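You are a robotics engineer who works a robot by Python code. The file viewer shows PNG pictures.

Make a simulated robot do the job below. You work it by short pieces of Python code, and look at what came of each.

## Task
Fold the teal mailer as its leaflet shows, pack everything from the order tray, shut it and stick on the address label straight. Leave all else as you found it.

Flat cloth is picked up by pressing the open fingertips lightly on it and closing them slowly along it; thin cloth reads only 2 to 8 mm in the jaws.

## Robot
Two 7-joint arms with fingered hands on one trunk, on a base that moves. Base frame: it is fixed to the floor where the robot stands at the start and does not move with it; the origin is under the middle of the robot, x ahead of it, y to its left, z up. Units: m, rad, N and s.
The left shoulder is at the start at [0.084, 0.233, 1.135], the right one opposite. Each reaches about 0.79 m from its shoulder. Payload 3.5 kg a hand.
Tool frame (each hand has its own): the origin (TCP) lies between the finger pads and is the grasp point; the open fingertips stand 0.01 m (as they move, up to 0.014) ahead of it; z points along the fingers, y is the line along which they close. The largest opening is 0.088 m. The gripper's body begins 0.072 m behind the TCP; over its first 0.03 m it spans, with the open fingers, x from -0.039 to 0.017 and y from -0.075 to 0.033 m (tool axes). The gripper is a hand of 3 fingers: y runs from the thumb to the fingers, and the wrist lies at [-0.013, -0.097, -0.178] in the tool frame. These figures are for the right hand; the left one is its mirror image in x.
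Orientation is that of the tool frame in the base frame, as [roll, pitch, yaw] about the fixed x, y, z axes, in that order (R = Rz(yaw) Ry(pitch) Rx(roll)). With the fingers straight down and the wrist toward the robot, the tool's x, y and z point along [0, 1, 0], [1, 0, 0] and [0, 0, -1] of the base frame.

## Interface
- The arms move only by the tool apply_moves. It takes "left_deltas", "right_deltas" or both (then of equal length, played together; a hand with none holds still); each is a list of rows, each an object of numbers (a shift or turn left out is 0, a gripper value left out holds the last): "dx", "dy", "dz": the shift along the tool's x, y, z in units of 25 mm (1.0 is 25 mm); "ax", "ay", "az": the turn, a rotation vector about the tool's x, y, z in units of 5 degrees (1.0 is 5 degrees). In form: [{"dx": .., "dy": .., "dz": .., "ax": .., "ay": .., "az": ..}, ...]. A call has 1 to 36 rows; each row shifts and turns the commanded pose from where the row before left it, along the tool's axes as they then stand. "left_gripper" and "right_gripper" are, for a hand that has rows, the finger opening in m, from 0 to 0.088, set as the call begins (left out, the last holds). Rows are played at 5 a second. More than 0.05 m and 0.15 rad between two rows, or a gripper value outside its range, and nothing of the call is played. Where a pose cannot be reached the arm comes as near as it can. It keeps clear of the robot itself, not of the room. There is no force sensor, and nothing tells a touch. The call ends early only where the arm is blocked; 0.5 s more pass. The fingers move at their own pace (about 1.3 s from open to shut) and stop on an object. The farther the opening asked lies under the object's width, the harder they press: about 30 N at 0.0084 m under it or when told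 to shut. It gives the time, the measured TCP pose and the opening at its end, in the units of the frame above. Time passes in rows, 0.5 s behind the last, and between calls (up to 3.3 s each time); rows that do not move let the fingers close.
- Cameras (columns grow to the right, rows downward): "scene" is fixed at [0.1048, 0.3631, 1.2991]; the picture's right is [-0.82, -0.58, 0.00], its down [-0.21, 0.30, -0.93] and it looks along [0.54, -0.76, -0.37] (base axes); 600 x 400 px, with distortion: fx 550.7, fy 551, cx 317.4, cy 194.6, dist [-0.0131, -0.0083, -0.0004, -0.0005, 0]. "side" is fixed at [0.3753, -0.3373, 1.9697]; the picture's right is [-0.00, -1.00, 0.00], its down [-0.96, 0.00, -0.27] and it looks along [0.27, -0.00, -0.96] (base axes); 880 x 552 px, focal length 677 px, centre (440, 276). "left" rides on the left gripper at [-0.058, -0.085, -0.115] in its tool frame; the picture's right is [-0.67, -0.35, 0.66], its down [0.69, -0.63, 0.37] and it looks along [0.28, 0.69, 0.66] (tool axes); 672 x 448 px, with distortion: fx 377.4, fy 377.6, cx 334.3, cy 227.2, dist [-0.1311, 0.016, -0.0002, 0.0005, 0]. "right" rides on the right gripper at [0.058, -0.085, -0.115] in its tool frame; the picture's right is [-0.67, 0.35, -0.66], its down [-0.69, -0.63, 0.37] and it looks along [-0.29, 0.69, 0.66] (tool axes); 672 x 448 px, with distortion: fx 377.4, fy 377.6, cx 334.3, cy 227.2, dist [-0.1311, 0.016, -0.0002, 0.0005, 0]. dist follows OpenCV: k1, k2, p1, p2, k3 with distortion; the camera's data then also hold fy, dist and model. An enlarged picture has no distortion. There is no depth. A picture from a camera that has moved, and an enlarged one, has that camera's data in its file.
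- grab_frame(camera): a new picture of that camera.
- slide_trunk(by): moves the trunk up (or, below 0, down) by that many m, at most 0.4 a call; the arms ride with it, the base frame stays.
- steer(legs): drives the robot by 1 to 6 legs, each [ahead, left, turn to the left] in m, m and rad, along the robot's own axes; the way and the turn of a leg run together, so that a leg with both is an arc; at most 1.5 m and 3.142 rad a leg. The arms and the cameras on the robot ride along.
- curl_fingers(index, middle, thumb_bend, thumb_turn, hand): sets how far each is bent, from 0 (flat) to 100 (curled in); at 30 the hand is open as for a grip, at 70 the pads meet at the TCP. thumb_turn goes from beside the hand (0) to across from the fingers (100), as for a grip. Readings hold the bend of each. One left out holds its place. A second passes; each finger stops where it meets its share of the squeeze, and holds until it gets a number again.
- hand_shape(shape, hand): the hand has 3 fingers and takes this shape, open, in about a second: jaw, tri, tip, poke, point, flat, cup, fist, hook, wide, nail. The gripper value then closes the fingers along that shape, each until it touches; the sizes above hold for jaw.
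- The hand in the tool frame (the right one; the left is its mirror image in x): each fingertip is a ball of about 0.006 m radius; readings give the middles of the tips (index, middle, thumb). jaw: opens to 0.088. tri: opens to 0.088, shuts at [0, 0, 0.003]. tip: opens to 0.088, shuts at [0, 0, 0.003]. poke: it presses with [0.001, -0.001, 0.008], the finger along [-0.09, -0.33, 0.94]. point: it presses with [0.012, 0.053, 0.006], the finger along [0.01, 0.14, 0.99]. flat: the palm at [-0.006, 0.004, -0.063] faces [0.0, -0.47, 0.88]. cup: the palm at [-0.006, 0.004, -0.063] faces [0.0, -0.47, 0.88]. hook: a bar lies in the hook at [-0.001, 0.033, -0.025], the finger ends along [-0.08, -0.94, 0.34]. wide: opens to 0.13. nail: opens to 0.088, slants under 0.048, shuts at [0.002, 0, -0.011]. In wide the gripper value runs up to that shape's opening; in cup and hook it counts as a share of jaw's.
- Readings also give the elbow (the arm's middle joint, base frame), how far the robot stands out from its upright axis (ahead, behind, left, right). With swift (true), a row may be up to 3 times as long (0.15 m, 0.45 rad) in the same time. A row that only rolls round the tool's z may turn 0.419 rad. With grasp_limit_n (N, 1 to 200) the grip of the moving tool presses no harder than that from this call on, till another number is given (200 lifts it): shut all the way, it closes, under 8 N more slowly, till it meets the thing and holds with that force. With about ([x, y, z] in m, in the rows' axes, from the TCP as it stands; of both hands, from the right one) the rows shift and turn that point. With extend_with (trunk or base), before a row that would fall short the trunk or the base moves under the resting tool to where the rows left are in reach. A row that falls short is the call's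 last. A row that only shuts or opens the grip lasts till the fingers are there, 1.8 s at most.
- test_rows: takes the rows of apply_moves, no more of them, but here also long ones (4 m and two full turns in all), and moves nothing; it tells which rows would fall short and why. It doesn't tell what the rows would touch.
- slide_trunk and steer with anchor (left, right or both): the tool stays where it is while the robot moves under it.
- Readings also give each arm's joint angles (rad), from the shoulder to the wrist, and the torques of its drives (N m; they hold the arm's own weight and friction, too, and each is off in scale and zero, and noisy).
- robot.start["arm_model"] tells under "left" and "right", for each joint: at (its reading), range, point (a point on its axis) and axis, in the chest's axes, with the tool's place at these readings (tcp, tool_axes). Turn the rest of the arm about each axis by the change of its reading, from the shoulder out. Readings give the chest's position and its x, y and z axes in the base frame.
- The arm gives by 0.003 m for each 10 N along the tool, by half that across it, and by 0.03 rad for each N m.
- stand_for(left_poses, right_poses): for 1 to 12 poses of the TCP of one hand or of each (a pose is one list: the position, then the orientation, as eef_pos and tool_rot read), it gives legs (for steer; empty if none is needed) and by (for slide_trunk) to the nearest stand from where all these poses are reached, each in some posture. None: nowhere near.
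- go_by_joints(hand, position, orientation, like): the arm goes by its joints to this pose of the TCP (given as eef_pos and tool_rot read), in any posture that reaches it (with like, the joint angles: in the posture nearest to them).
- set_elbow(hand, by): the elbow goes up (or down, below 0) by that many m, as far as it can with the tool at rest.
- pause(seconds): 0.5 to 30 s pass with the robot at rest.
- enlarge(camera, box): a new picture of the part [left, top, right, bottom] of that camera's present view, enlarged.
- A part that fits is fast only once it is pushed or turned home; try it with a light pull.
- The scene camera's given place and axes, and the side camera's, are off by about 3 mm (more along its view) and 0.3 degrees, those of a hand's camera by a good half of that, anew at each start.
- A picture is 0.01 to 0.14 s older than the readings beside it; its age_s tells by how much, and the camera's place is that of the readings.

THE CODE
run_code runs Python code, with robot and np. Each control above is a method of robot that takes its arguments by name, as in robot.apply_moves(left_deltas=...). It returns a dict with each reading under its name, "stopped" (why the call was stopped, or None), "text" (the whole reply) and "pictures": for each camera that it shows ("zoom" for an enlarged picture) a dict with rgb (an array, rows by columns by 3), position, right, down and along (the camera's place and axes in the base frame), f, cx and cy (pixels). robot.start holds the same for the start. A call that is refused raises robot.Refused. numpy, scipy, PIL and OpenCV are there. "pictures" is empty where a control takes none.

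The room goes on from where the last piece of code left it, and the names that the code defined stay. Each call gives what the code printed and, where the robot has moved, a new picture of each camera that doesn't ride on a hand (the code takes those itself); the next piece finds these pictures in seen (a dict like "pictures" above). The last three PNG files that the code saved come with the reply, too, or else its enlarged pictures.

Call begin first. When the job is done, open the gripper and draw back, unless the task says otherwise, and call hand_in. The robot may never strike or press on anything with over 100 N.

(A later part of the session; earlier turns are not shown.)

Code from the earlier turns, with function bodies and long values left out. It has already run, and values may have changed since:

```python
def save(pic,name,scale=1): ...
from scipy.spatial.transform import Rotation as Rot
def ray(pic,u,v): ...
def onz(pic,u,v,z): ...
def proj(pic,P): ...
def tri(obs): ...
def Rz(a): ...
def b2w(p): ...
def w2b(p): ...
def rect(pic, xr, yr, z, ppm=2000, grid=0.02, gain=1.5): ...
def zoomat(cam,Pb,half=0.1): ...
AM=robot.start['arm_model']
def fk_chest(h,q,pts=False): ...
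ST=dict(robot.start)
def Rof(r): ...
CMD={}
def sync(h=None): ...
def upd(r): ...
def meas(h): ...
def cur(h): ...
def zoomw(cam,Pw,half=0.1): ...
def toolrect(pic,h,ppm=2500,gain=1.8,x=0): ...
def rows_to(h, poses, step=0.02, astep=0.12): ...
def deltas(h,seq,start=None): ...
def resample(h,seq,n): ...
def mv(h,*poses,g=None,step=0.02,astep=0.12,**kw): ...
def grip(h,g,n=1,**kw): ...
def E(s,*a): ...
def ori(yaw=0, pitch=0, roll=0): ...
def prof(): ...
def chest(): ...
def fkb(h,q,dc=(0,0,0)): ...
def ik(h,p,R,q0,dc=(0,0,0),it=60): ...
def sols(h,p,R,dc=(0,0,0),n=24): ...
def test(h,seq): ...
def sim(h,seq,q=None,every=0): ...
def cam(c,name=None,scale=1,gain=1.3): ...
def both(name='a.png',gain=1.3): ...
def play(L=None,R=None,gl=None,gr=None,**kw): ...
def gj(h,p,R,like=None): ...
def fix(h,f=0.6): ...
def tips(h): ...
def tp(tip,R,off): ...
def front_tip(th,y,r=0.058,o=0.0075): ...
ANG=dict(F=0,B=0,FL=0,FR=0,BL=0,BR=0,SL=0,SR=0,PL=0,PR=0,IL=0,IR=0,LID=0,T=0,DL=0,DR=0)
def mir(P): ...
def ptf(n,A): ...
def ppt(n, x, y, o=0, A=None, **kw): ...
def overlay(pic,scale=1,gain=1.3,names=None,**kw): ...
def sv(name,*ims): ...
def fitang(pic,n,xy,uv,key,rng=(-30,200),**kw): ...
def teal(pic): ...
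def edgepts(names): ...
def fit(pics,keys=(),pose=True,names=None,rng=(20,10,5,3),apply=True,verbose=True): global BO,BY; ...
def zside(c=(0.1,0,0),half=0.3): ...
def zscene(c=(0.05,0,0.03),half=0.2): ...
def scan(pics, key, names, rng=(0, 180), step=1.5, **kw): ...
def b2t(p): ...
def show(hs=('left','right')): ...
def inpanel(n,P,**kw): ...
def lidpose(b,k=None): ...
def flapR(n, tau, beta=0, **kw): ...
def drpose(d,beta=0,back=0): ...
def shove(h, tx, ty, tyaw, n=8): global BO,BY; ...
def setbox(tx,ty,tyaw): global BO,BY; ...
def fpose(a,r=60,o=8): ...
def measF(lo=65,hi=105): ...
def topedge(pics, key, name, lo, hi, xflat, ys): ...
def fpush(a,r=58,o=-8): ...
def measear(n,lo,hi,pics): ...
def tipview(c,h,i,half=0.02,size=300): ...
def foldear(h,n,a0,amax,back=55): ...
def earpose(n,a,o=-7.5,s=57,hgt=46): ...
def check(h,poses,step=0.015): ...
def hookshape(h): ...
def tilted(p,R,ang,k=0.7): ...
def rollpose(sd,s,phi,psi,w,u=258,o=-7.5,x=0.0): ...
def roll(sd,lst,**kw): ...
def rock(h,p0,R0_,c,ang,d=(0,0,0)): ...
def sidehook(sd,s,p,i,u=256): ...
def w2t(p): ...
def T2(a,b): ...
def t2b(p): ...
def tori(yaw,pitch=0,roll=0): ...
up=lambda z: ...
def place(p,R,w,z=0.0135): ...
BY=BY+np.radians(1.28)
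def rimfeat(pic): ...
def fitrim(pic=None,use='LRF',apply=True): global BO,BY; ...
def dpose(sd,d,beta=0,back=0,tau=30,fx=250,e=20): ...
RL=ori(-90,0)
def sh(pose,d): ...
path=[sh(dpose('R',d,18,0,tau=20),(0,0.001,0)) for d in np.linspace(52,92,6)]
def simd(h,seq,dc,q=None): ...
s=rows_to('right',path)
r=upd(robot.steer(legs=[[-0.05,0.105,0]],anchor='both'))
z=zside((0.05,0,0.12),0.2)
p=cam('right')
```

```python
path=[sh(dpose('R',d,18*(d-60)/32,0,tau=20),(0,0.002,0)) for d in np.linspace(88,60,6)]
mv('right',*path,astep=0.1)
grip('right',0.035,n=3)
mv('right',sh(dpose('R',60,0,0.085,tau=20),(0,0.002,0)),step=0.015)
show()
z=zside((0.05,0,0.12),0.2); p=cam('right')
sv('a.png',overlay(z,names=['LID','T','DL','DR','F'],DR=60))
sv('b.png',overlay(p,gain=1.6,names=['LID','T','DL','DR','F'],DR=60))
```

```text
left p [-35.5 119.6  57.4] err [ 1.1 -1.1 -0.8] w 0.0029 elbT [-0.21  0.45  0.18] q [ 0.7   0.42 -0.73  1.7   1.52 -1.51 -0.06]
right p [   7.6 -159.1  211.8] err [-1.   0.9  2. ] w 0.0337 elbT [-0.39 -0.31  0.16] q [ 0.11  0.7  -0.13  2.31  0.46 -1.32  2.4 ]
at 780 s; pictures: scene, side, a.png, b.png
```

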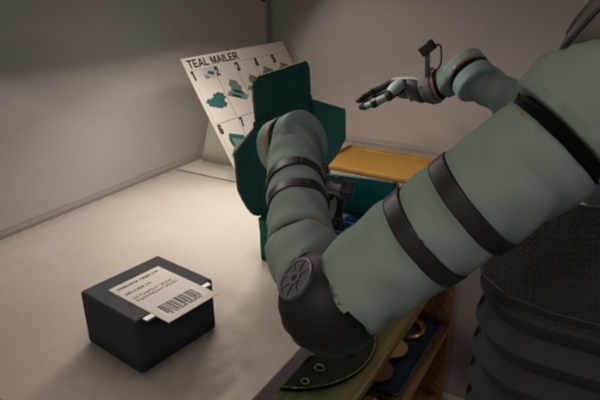

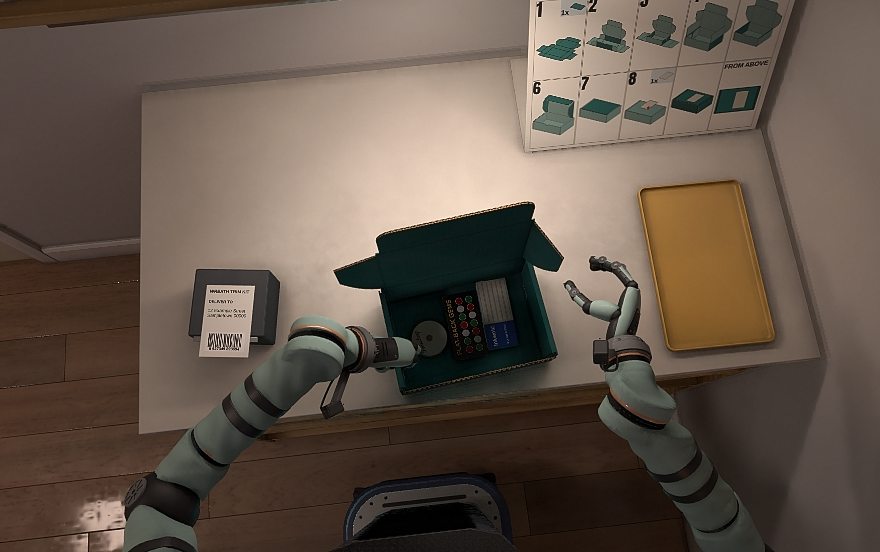

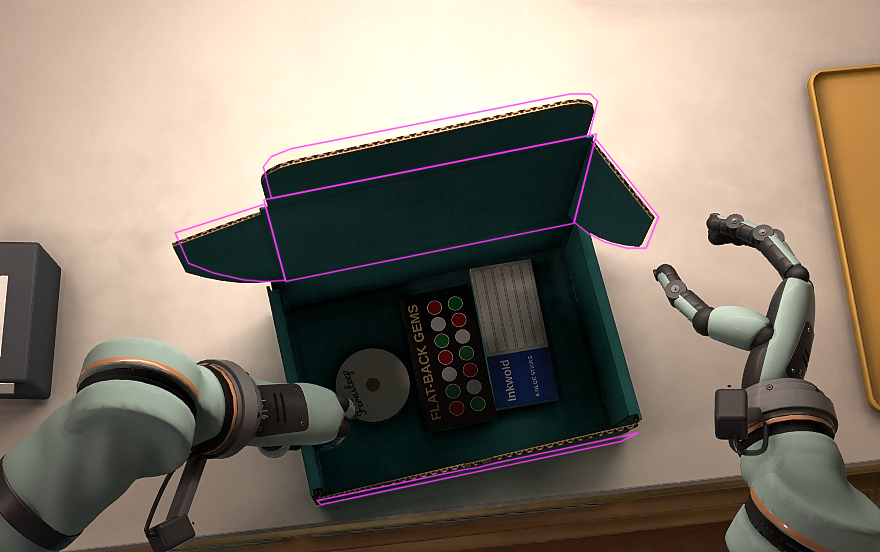

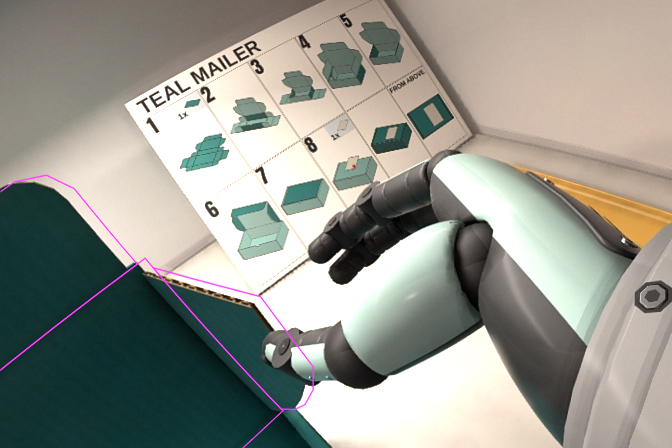

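```python
grip('left',0.035,n=3)
mv('left',((-0.035,0.1205,0.13),RL),step=0.015)
mv('left',((-0.05,0.26,0.17),ori(-80,25)))
RR=ori(90,0)
pth=[((-0.035,-0.17,0.19),ori(60,30)),((-0.035,-0.125,0.15),RR)]
sim('right',rows_to('right',pth)); 
test('right',rows_to('right',pth))
pic=fitrim(use='LF')
```

```text
right sim end q [ 1.14  1.28 -1.24  1.68 -1.31  1.26  1.53] elb [-0.28 -0.34  0.39] wr [-0.02 -0.22  0.33] margin 0.24 err 0.0001 min|q6| 0.01
every row is in reach
right fingertips at the last pose, as now bent (base frame): [[0.569, -0.489, 1.006], [0.583, -0.487, 1.007], [0.583, -0.536, 1.008]]
rim [3.  0.8 1.2] e 0.011 table [ 4.2 14.5  0. ] yaw 6.6
at 786 s; pictures: scene, side, 776_zoom.png
```

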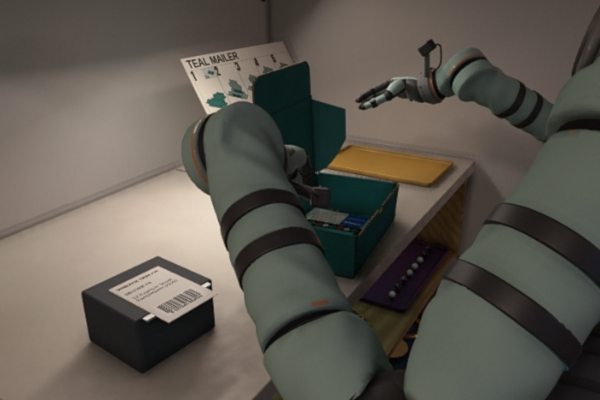

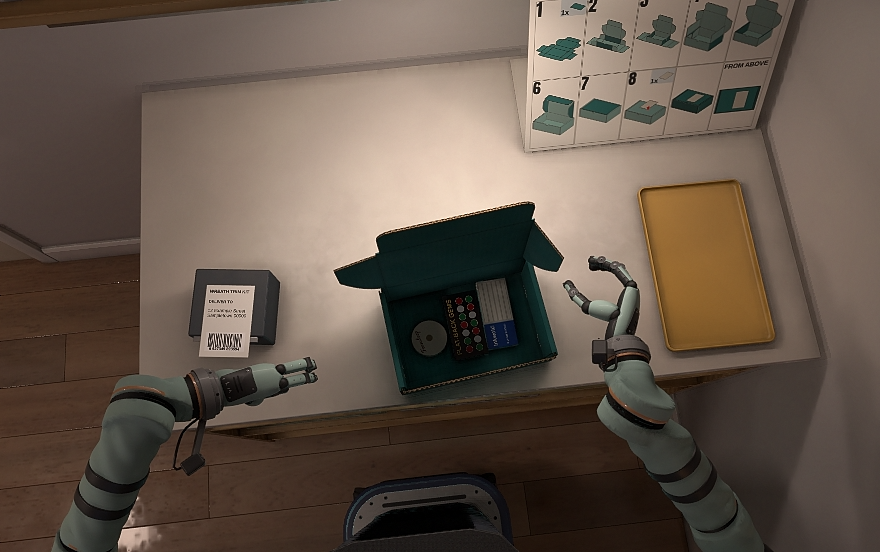

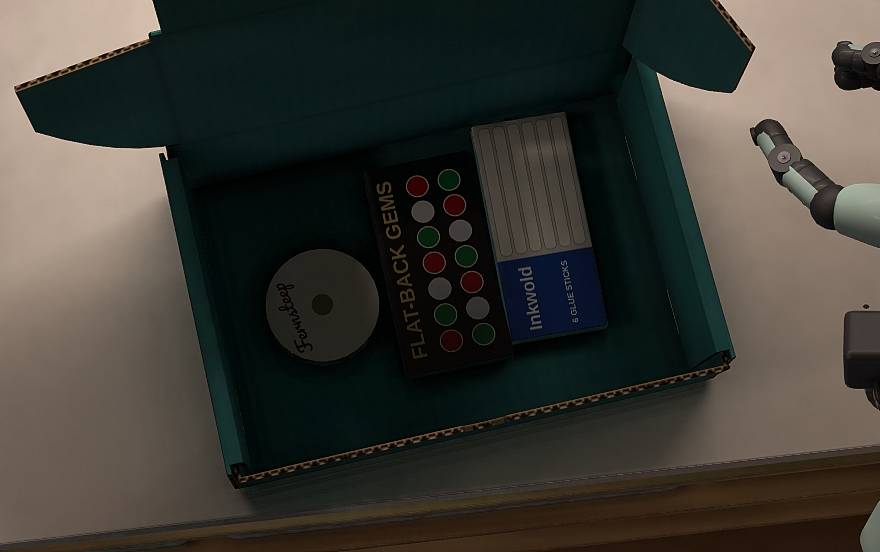

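```python
fix('right')
pth=[((0.02,-0.21,0.21),flapR('DR',20,0,DR=25)),((0.02,-0.22,0.21),flapR('DR',20,0,DR=-15)),((-0.035,-0.19,0.17),ori(75,15)),((-0.035,-0.135,0.15),RR)]
s=rows_to('right',pth); sim('right',s,every=5); test('right',s)
```

```text
0 [ 0.09  0.82 -0.1   2.24  0.57 -1.12  2.3 ] [-0.43 -0.29  0.18]
    5 [ 0.25  1.32 -0.36  1.77  2.1  -0.4   0.75] [-0.42 -0.36  0.31]
    10 [ 0.59  1.03 -0.32  1.12  2.74 -1.51  0.44] [-0.32 -0.33  0.27]
    15 [ 0.7   0.96 -0.31  1.02  2.76 -1.84  0.13] [-0.29 -0.31  0.28]
    20 [ 0.61  0.96 -0.2   1.26  2.59 -1.87 -0.25] [-0.31 -0.32  0.26]
    25 [ 0.53  0.93 -0.15  1.54  2.39 -1.9  -0.53] [-0.33 -0.31  0.25]
right sim end q [ 0.66  0.89 -0.34  1.6   2.31 -1.99 -0.46] elb [-0.29 -0.3   0.25] wr [-0.02 -0.23  0.33] margin 0.02 err 0.0002 min|q6| 0.15
every row is in reach
right fingertips at the last pose, as now bent (base frame): [[0.577, -0.499, 1.005], [0.591, -0.496, 1.006], [0.592, -0.545, 1.006]]
at 786 s; pictures: scene, side
```

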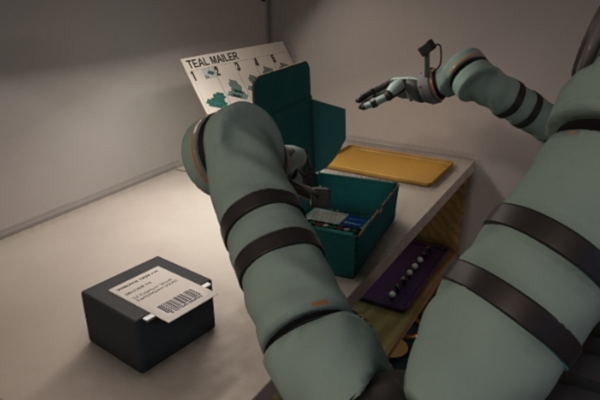

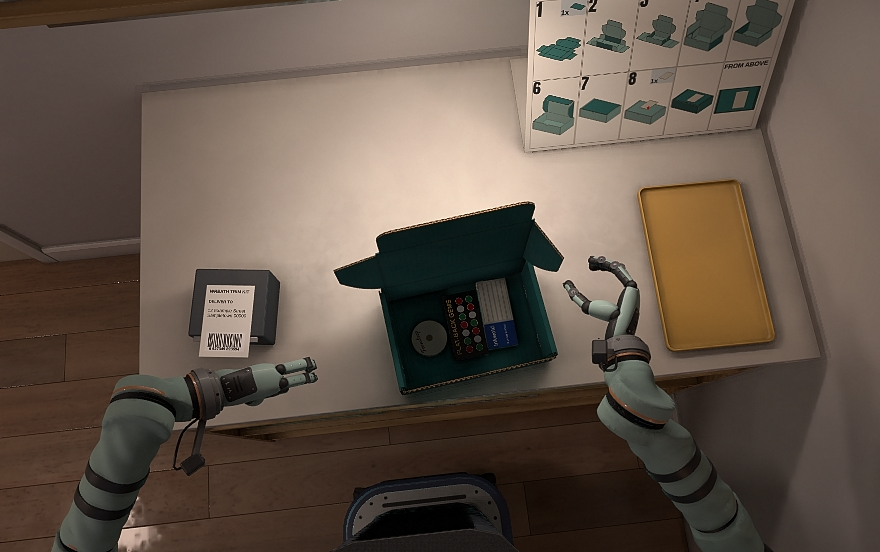

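```python
mv('right',*pth); show(['right'])
print(chest())
r=upd(robot.steer(legs=[[0.0,-0.225,0.11]],anchor='both')); print(r['stopped']); sync(); show(); print(chest())
```

```text
right p [ -34.2 -134.7  149.9] err [ 0.8  0.3 -0.1] w 0.0337 elbT [-0.25 -0.29  0.22] q [ 0.62  0.74 -0.15  1.62  2.32 -2.26 -0.3 ]
(array([[ 0.9914,  0.1206,  0.0494],
       [-0.1205,  0.9927, -0.0058],
       [-0.0498, -0.0002,  0.9988]]), array([-0.4607,  0.172 ,  0.3878]))
None
left p [-46.6 260.6 169.2] err [0. 0. 0.] w 0.0339 elbT [-0.38  0.4   0.23] q [ 0.26  0.99  0.03  1.62  2.57 -1.74 -0.67]
right p [ -34.7 -133.8  148.5] err [0. 0. 0.] w 0.0337 elbT [-0.17 -0.39  0.18] q [ 0.7   0.41 -0.35  1.8   1.92 -2.09  0.05]
(array([[ 0.9987,  0.0121,  0.0503],
       [-0.0122,  0.9999,  0.0003],
       [-0.0503, -0.0009,  0.9987]]), array([-0.4736, -0.0542,  0.3869]))
at 798 s; pictures: scene, side
```

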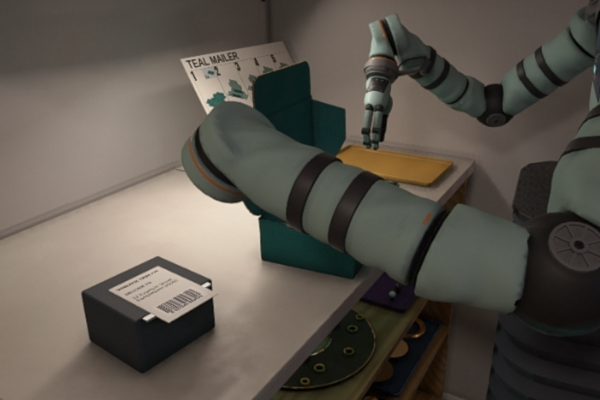

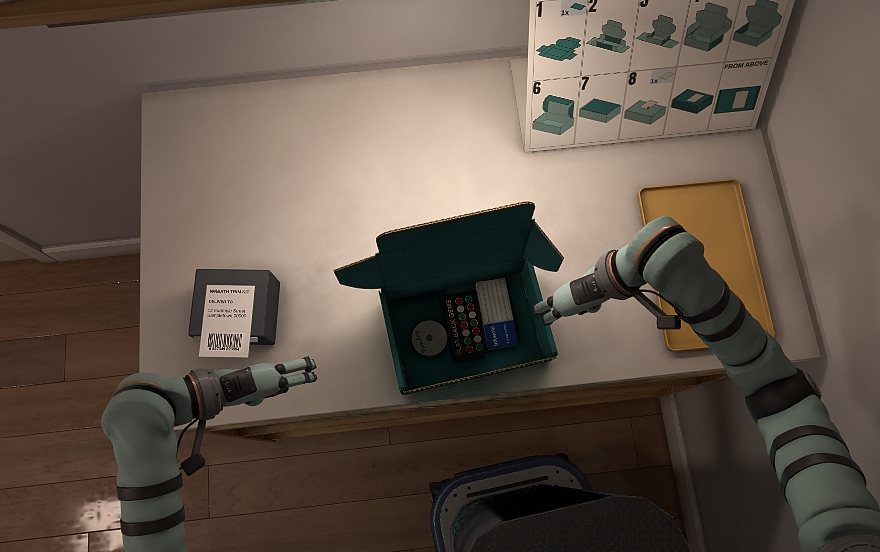

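```python
pic=fitrim(use='LF')
z=zside((0.05,0,0.12),0.16)
ANG['DR']=60; ANG['LID']=-0.5
fit([z],keys=('LID','T','DL','DR'),pose=False,names=['LID','T','DL','DR'],rng=(10,5,3))
ANG['LID']-=0.8
sv('a.png',overlay(z,names=['LID','T','DL','DR','F','SL','SR','PL','PR']))
fix('right'); mv('right',((-0.035,-0.1195,0.11),RR),g=0.04); fix('right'); mv('right',((-0.035,-0.1195,0.058),RR),step=0.01)
show(['right']); print((tips('right')*1000).round(1))
d0=ANG['DL']
path=[dpose('L',d0,0,0.09,tau=20),dpose('L',d0,0,0,tau=20)]+[dpose('L',d,min(18,(d-d0)*0.6),0,tau=20) for d in np.linspace(d0+10,92,9)]
sim('left',rows_to('left',path),every=6)
test('left',rows_to('left',path))
```

```text
rim [-0. -0.  0.] e 0.011 table [ 4.2 14.5  0. ] yaw 6.6
fit  {'LID': -0.7, 'T': 3.3, 'DL': -0.9, 'DR': 64.2} n [116] med 0.23
right p [ -36.1 -118.9   60.4] err [-1.1  0.6  2.4] w 0.0387 elbT [-0.22 -0.36  0.14] q [ 0.55  0.27 -0.35  1.67  1.65 -1.96 -0.24]
[[ -41.6  -93.    56.5]
 [ -27.   -92.6   57.9]
 [ -36.2 -146.3   58. ]]
    0 [ 0.3   0.99 -0.01  1.57  2.58 -1.71 -0.61] [-0.33  0.43  0.23]
    6 [ 0.43  0.96 -0.14  1.39  2.55 -1.42 -0.16] [-0.3   0.42  0.24]
    12 [ 0.51  0.99 -0.31  1.37  2.42 -1.03  0.39] [-0.29  0.42  0.25]
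    18 [ 0.56  0.91 -0.5   1.51  2.15 -0.71  0.58] [-0.27  0.4   0.23]
    24 [ 0.31  0.71 -0.32  1.95  0.62 -0.81  1.99] [-0.33  0.37  0.17]
    30 [ 0.24  0.19 -0.28  2.06 -0.06 -1.37  2.36] [-0.34  0.23  0.1 ]
    36 [ 0.35 -0.19 -0.3   1.79 -0.65 -1.72  2.75] [-0.33  0.11  0.11]
left sim end q [ 0.46 -0.38 -0.16  1.55 -0.91 -1.85  2.98] elb [-0.31  0.06  0.14] wr [-0.05 -0.04  0.23] margin 0.02 err 0.0005 min|q6| 0.32
every row is in reach
left fingertips at the last pose, as now bent (base frame): [[0.627, -0.235, 1.039], [0.622, -0.239, 1.025], [0.651, -0.278, 1.032]]
at 801 s; pictures: scene, side, a.png
```

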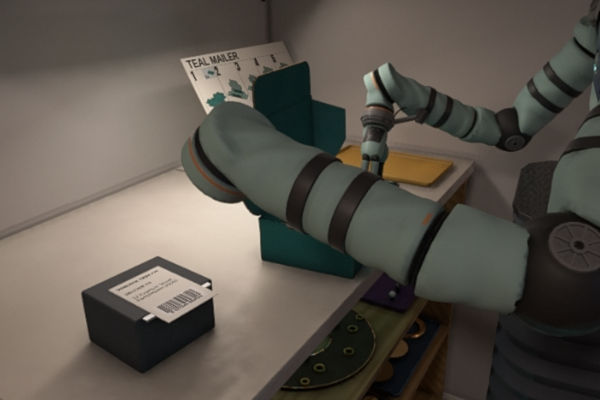

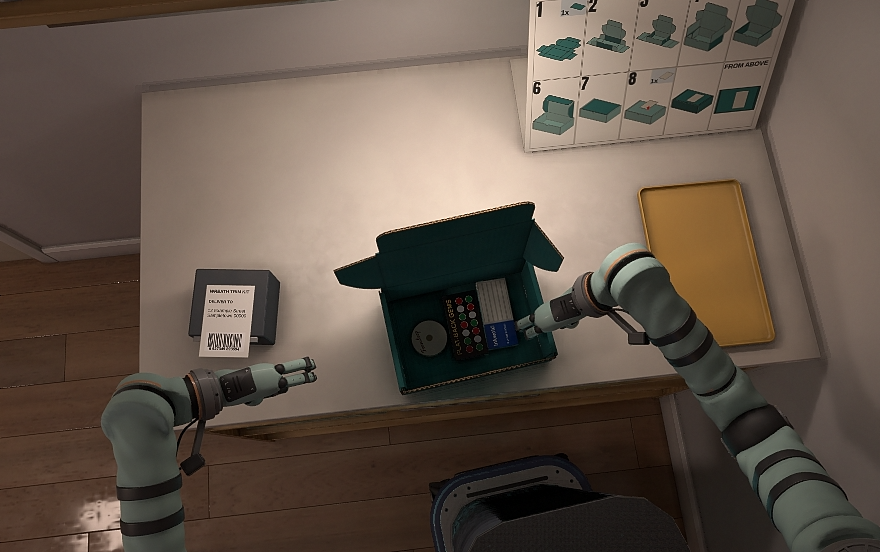

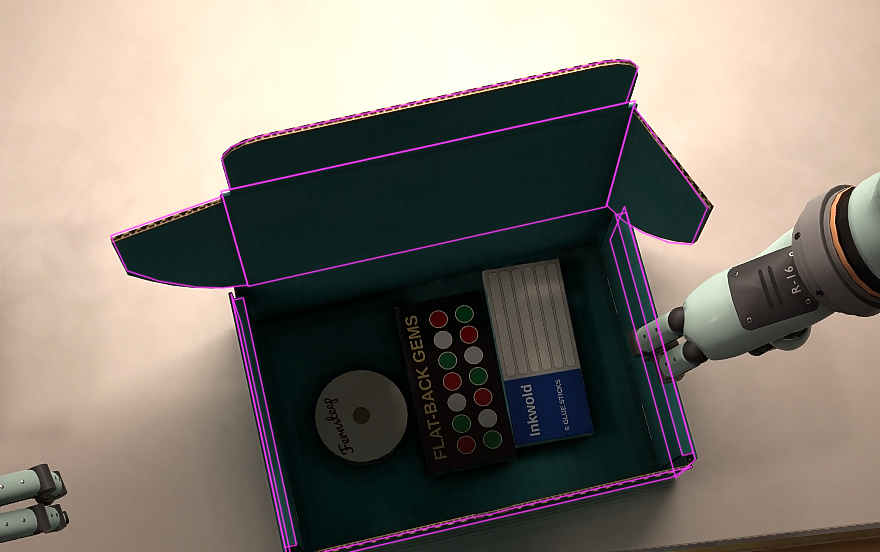

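```python
r=upd(robot.steer(legs=[[0.0,-0.045,0.0]],anchor='both')); print(r['stopped']); sync(); print(chest()[1])
mv('right',((-0.035,-0.1195,0.058),RR))
grip('right',0.0,n=2,grasp_limit_n=10)
mv('left',dpose('L',d0,0,0.09,tau=20),g=0.05); fix('left')
mv('left',dpose('L',d0,0,0.08,tau=20),dpose('L',d0,0,0.0,tau=20),step=0.012)
show(); print([inpanel('DL',t) for t in tips('left')])
z=zside((0.05,0,0.12),0.2); sv('a.png',overlay(z,names=['LID','T','DL','DR','F']))
p=cam('left'); sv('b.png',overlay(p,gain=1.6,names=['LID','T','DL','DR','F']))
```

```text
None
[-0.4748 -0.0972  0.388 ]
left p [ 91.3 130.8 172.4] err [ 1.7 -1.2 -0.2] w 0.0487 elbT [-0.32  0.34  0.23] q [ 0.5   0.92 -0.37  1.45  2.24 -0.86  0.53]
right p [ -35.2 -120.3   58.4] err [-0.2 -0.8  0.4] w 0.0057 elbT [-0.2  -0.39  0.14] q [ 0.6   0.2  -0.41  1.61  1.57 -1.9  -0.22]
[array([253.2, 125.5, -32.3]), array([240.8, 130.7, -33.4]), array([249.2, 128. ,  29.2])]
at 811 s; pictures: scene, side, a.png, b.png
```

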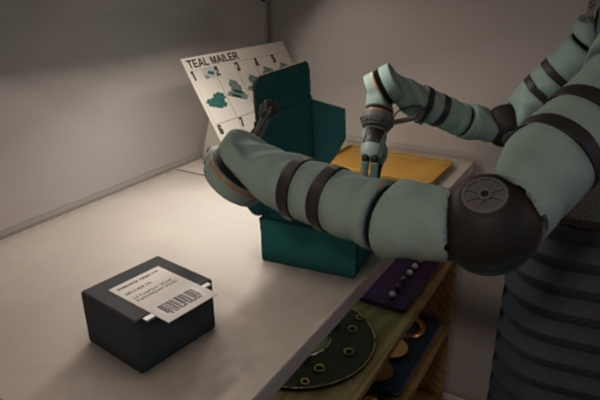

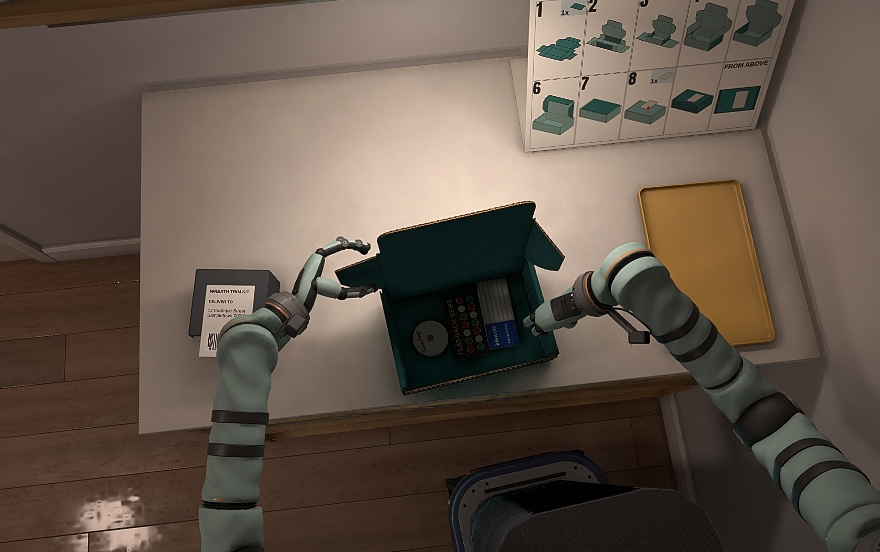

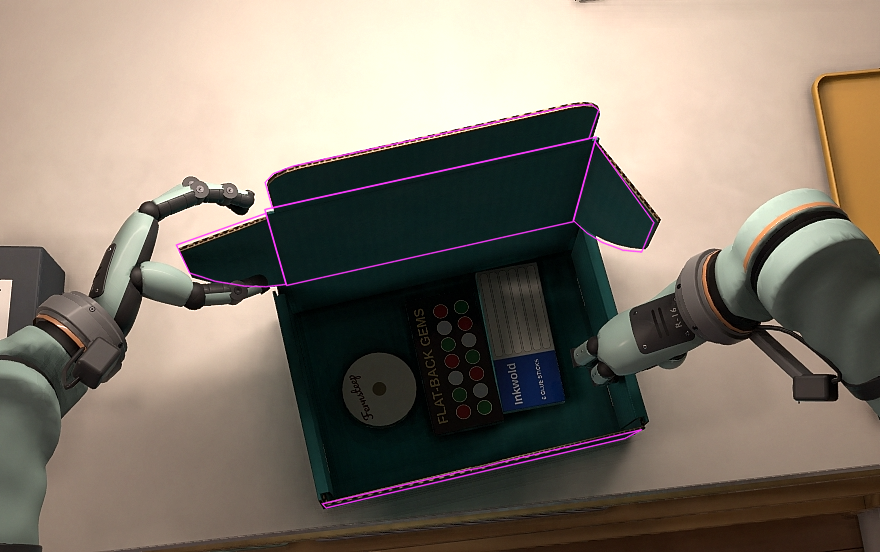

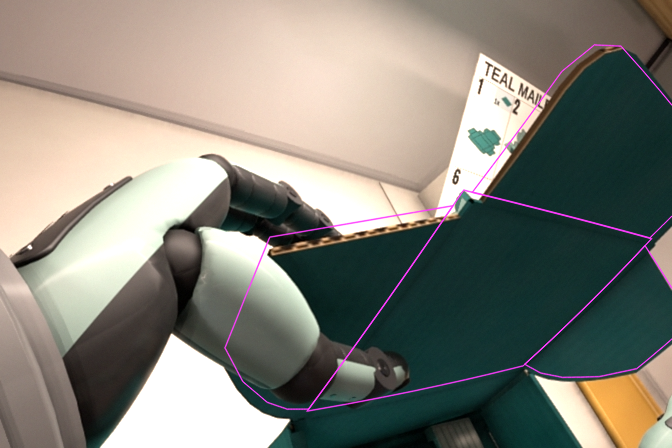

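```python
grip('left',0.0,n=2,grasp_limit_n=15)
path=[sh(dpose('L',d,min(18,(d-d0)*0.6),0,tau=20),(-0.001,-0.0015,0)) for d in np.linspace(d0+8,92,11)]
check('left',path)
mv('left',*path[:6],astep=0.1)
check('left',path[6:])
mv('left',*path[6:],astep=0.1)
show()
z=zside((0.05,0,0.12),0.2); p=cam('left')
sv('a.png',overlay(z,names=['LID','T','DL','DR','F'],DL=92))
sv('b.png',overlay(p,gain=1.6,names=['LID','T','DL','DR','F'],DL=92))
```

```text
left p [ 69.  106.8 173.3] err [ 0.6 -3.  -0.8] w 0.0 elbT [-0.3   0.05  0.12] q [ 0.44 -0.15 -0.28  1.69 -0.6  -2.    3.01]
right p [ -35.  -122.4   57.1] err [-0.  -2.9 -0.9] w 0.0054 elbT [-0.2  -0.39  0.14] q [ 0.6   0.2  -0.41  1.61  1.56 -1.9  -0.22]
at 819 s; pictures: scene, side, a.png, b.png
```

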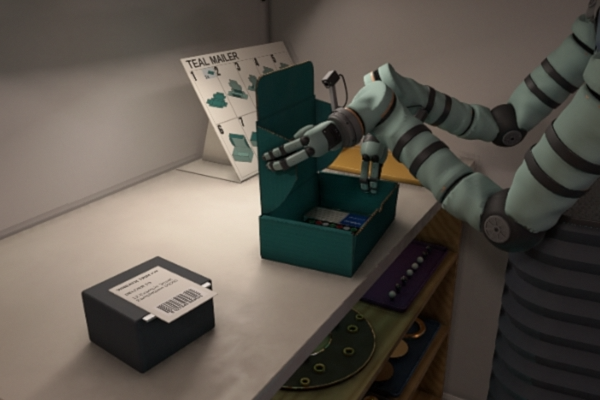

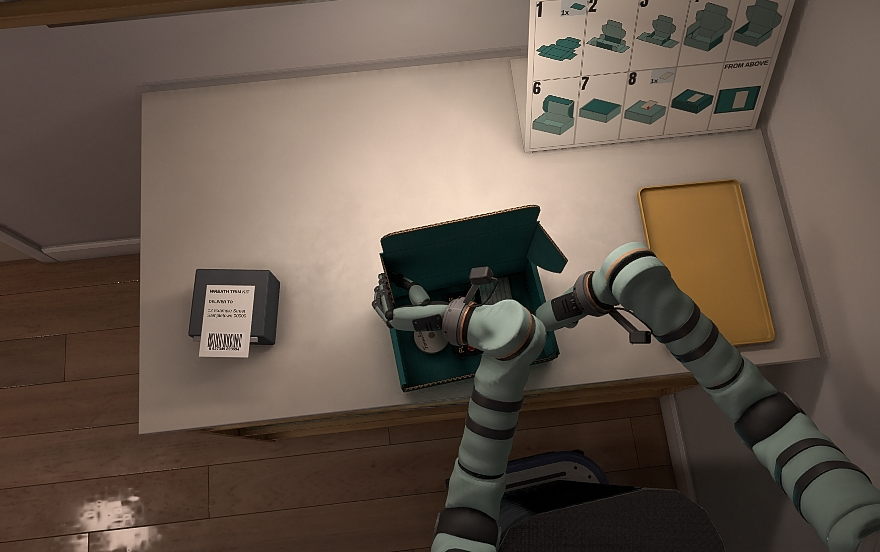

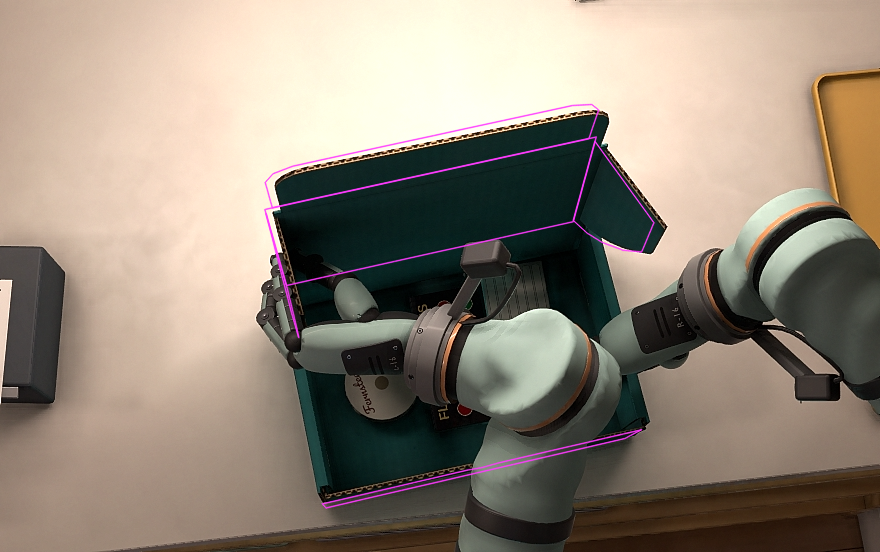

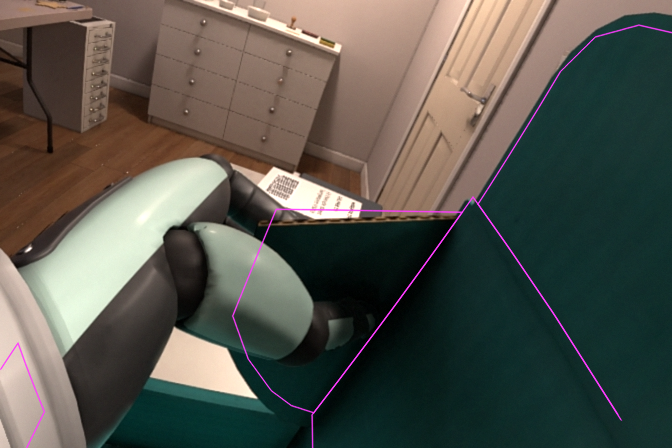

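```python
path=[sh(dpose('L',d,18*(d-60)/32,0,tau=20),(-0.001,-0.002,0)) for d in np.linspace(88,60,6)]
mv('left',*path,astep=0.1)
grip('left',0.035,n=3)
mv('left',sh(dpose('L',60,0,0.085,tau=20),(0,-0.002,0)),step=0.015)
grip('right',0.035,n=3)
mv('right',((-0.035,-0.121,0.12),RR),((-0.05,-0.2,0.14),RR),step=0.015)
show()
pic=fitrim()
z=zside((0.05,0,0.12),0.16); ANG['DL']=60
fit([z],keys=('LID','T','DL','DR'),pose=False,names=['LID','T','DL','DR'],rng=(10,5,3))
sv('a.png',overlay(z,names=['LID','T','DL','DR','F']))
```

```text
left p [  5.8 158.3 207.5] err [ 0.6 -1.6 -0.4] w 0.0343 elbT [-0.42  0.27  0.14] q [ 0.06  0.61 -0.16  2.39  0.32 -1.43  2.47]
right p [ -49.7 -202.5  141.3] err [ 0.3 -2.5  1.3] w 0.0349 elbT [-0.18 -0.46  0.18] q [ 0.64  0.48 -0.34  1.87  1.95 -2.06  0.01]
rim [ 3.5 -3.9 -1.5] e 0.013 table [ 8.1 11.   0. ] yaw 5.1
fit  {'LID': 1.8, 'T': 2.8, 'DL': 60.7, 'DR': 63.5} n [116] med 0.22
at 830 s; pictures: scene, side, a.png
```

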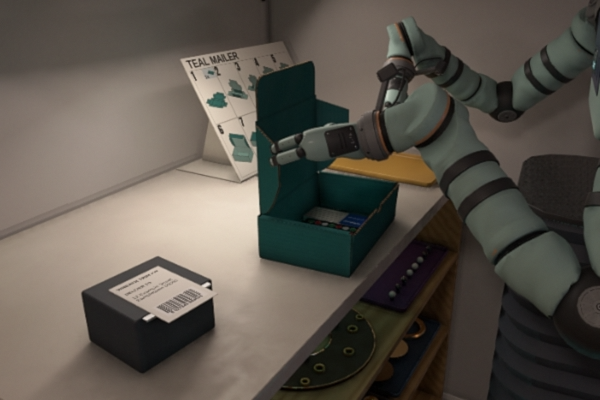

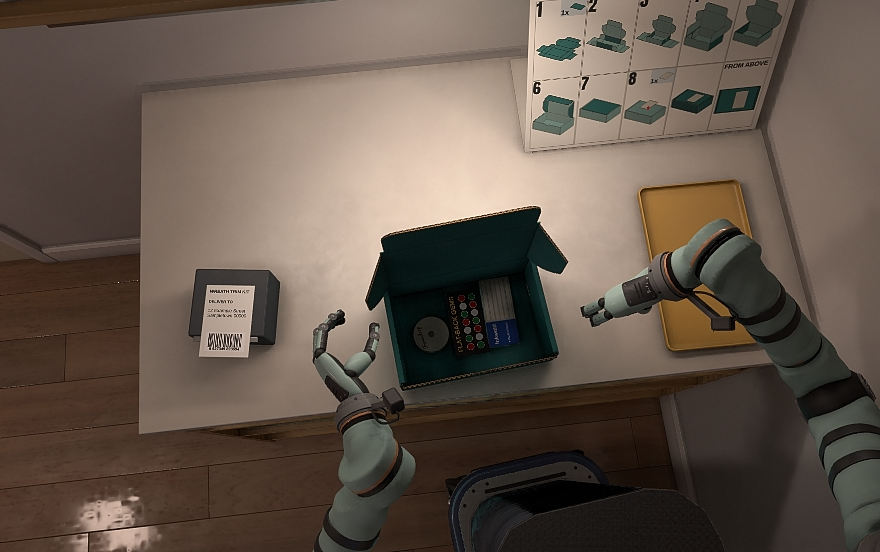

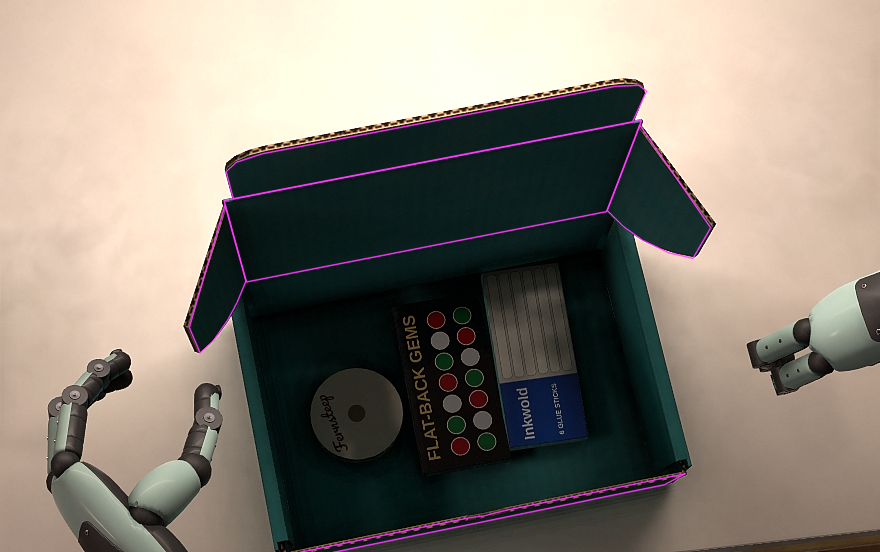

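```python
ANG['LID']=1.0; ANG['T']=2
fix('left')
pth=[((0.02,0.21,0.21),flapR('DL',20,0,DL=25)),((0.02,0.22,0.21),flapR('DL',20,0,DL=-15)),((-0.035,0.19,0.17),ori(-75,15)),((-0.04,0.14,0.14),RL)]
s=rows_to('left',pth); sim('left',s); check('left',pth); mv('left',*pth); show(['left'])
def tpose(t,lid,beta=0,back=0,y=-20,tau=0,e=20):
    A=dict(ANG,T=t+beta,LID=lid); R,_=ptf('T',A)
    z=R@np.array([-np.cos(np.radians(tau)),np.sin(np.radians(tau)),0]); yv=R@np.array([0,0,-1.]); Rt=np.c_[np.cross(yv,z),yv,z]
    return (ppt('T',307+e,y,0,T=t,LID=lid)-back*z,Rt)
def tpath(t1,lid1,tau,y=-20,n=10):
    return [tpose(t,1+(lid1-1)*(t-2)/(t1-2),min(17,(t-2)*0.6),0,y,tau) for t in np.linspace(10,t1,n)]
for tau in (0,20):
    pa=[tpose(2,1,0,0.08,-20,tau),tpose(2,1,0,0,-20,tau)]+tpath(88,-20,tau)
    for dc in [(0,0.10,0),(0,0.17,0)]:
        q=np.array(ST['right_joint angles']); rg=np.array(AM['right']['range']); m=9; m6=9
        for t in np.linspace(0,1,6)[1:]: q,e,P=ik('right',*cur('right'),q,dc=np.array(dc)*t)
        for i,(p,R) in enumerate(rows_to('right',pa)):
            q,e,P=ik('right',p,R,q,dc=dc); m=min(m,np.minimum(q-rg[:,0],rg[:,1]-q).min()); m6=min(m6,abs(q[5]))
        print(tau,dc,q.round(2),'elb',P[3].round(2),'wr',P[5].round(3),'m %.2f e %.4f m6 %.2f'%(m,e,m6))
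```

```text
left sim end q [ 1.34  1.35 -1.56  1.77 -1.12  1.01  1.61] elb [-0.25  0.38  0.43] wr [-0.03  0.24  0.32] margin 0.17 err 0.0002 min|q6| 0.08
left p [-39.4 140.9 139.6] err [ 0.6  0.9 -0.4] w 0.0343 elbT [-0.28  0.37  0.42] q [ 1.3   1.36 -1.5   1.78 -1.15  1.03  1.62]
0 (0, 0.1, 0) [ 1.01  0.41 -1.36  1.46 -0.55 -1.75  2.46] elb [-0.16 -0.29  0.24] wr [-0.066 -0.033  0.154] m 0.53 e 0.0001 m6 1.72
0 (0, 0.17, 0) [ 0.83  0.57 -1.18  1.6  -0.77 -1.55  2.38] elb [-0.2  -0.28  0.22] wr [-0.066 -0.033  0.154] m 0.51 e 0.0001 m6 1.51
20 (0, 0.1, 0) [ 0.64  0.38 -0.84  1.51 -1.4  -0.88  2.43] elb [-0.24 -0.31  0.16] wr [-0.051 -0.093  0.152] m 0.58 e 0.0002 m6 0.81
20 (0, 0.17, 0) [ 0.43  0.34 -0.51  1.59 -1.87 -0.53  2.58] elb [-0.29 -0.25  0.13] wr [-0.051 -0.093  0.152] m 0.43 e 0.0001 m6 0.23
at 837 s; pictures: scene, side
```

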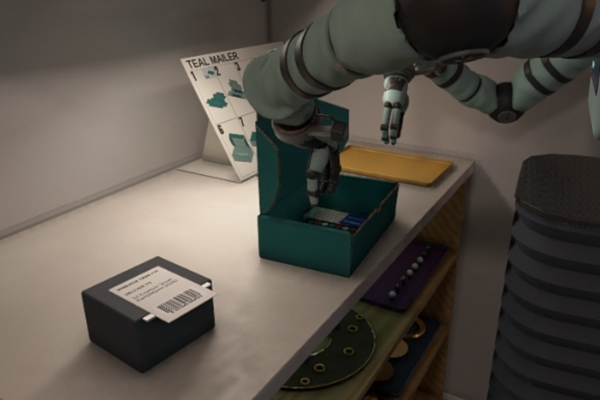

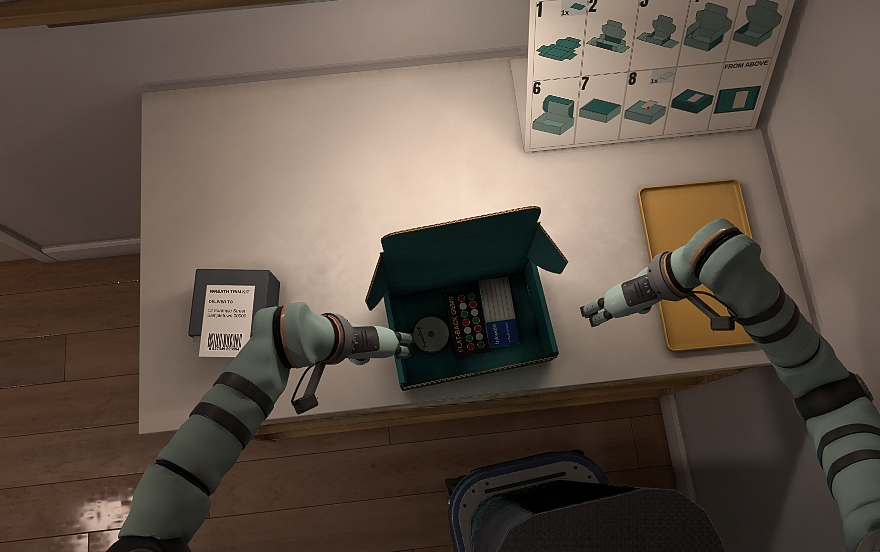

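```python
r=upd(robot.steer(legs=[[0.0,0.125,0.0]],anchor='both')); print(r['stopped']); sync(); print(chest()[1])
mv('left',((-0.04,0.1195,0.11),RL),g=0.04); fix('left'); mv('left',((-0.04,0.1195,0.058),RL),step=0.01)
grip('left',0.0,n=2,grasp_limit_n=10)
pa=[((-0.04,-0.17,0.27),ori(60,10)),((0.0,-0.08,0.34),ori(20,5)),tpose(2,1,0,0.085,-20,0)]
check('right',pa); mv('right',*pa,g=0.05); fix('right')
show()
z=zside((0.05,0,0.15),0.2); sv('a.png',overlay(z,names=['LID','T','DL','DR','F']))
p=cam('right'); sv('b.png',overlay(p,gain=1.6,names=['LID','T','DL','DR','F']))
```

```text
None
[-0.4763  0.0158  0.3877]
left p [-39.6 123.9  58.1] err [0.4 4.4 0.1] w 0.0046 elbT [-0.21  0.42  0.37] q [ 1.29  0.95 -1.6   1.73 -1.39  0.7   2.1 ]
right p [ 83.7 -19.9 335.4] err [-0.9  0.   0.2] w 0.049 elbT [-0.08 -0.27  0.4 ] q [ 1.47  0.56 -0.81  1.59  1.63 -2.17  1.85]
at 850 s; pictures: scene, side, a.png, b.png
```

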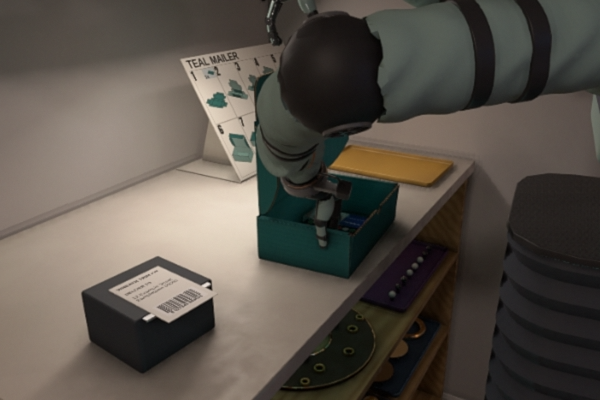

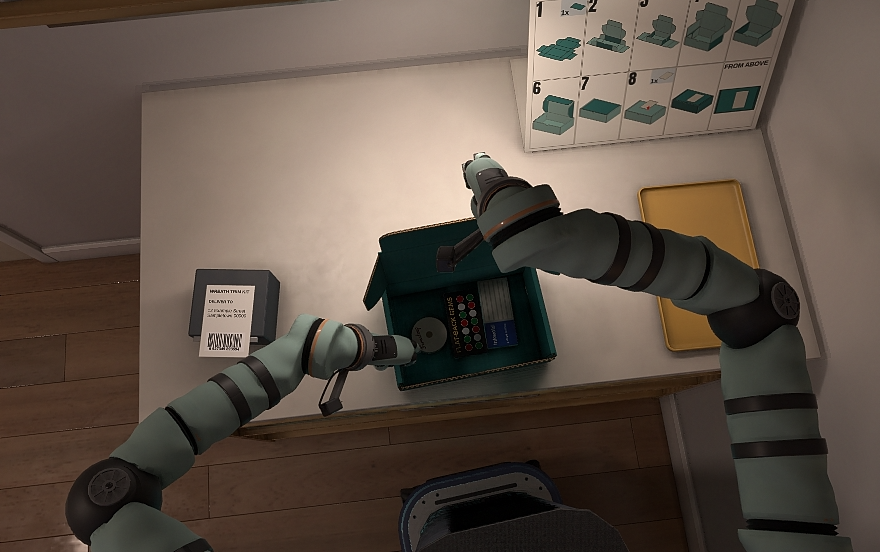

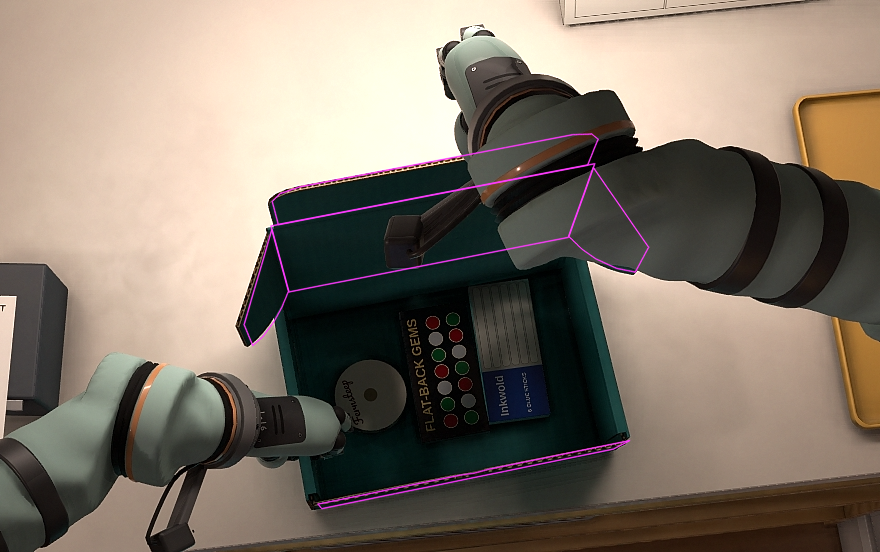

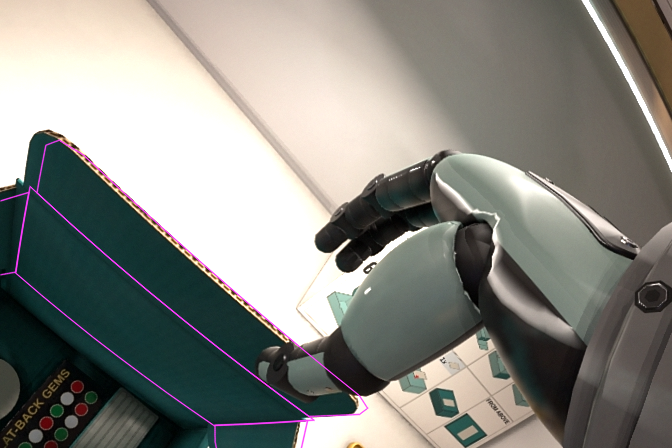

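```python
mv('right',tpose(2,1,0,0.0,-20,0),step=0.012)
grip('right',0.0,n=2,grasp_limit_n=18)
TP=tpath(88,-20,0,n=11)
check('right',TP)
mv('right',*TP[:8],astep=0.1)
show()
t_=np.linspace(10,88,11)[7]; l_=1-21*(t_-2)/86; print(t_,l_)
z=zside((0.05,0,0.15),0.2); sv('a.png',overlay(z,names=['LID','T','DL','DR','F'],T=t_,LID=l_))
z=zoomat('scene',(0.05,0,0.17),0.2); sv('b.png',overlay(z,gain=1.6,names=['LID','T','DL','DR','F'],T=t_,LID=l_))
p=cam('right'); sv('c.png',overlay(p,gain=1.6,names=['LID','T','DL','DR','F'],T=t_,LID=l_))
```

```text
left p [-39.2 123.4  59.5] err [0.8 3.9 1.5] w 0.0027 elbT [-0.21  0.42  0.37] q [ 1.29  0.95 -1.6   1.73 -1.39  0.7   2.11]
right p [113.  -17.5 237.9] err [0.6 2.5 1.2] w 0.0 elbT [-0.12 -0.31  0.27] q [ 1.06  0.57 -1.3   1.79 -0.14 -1.73  2.22]
64.6 -14.286046511627905
at 858 s; pictures: scene, side, a.png, b.png, c.png
```

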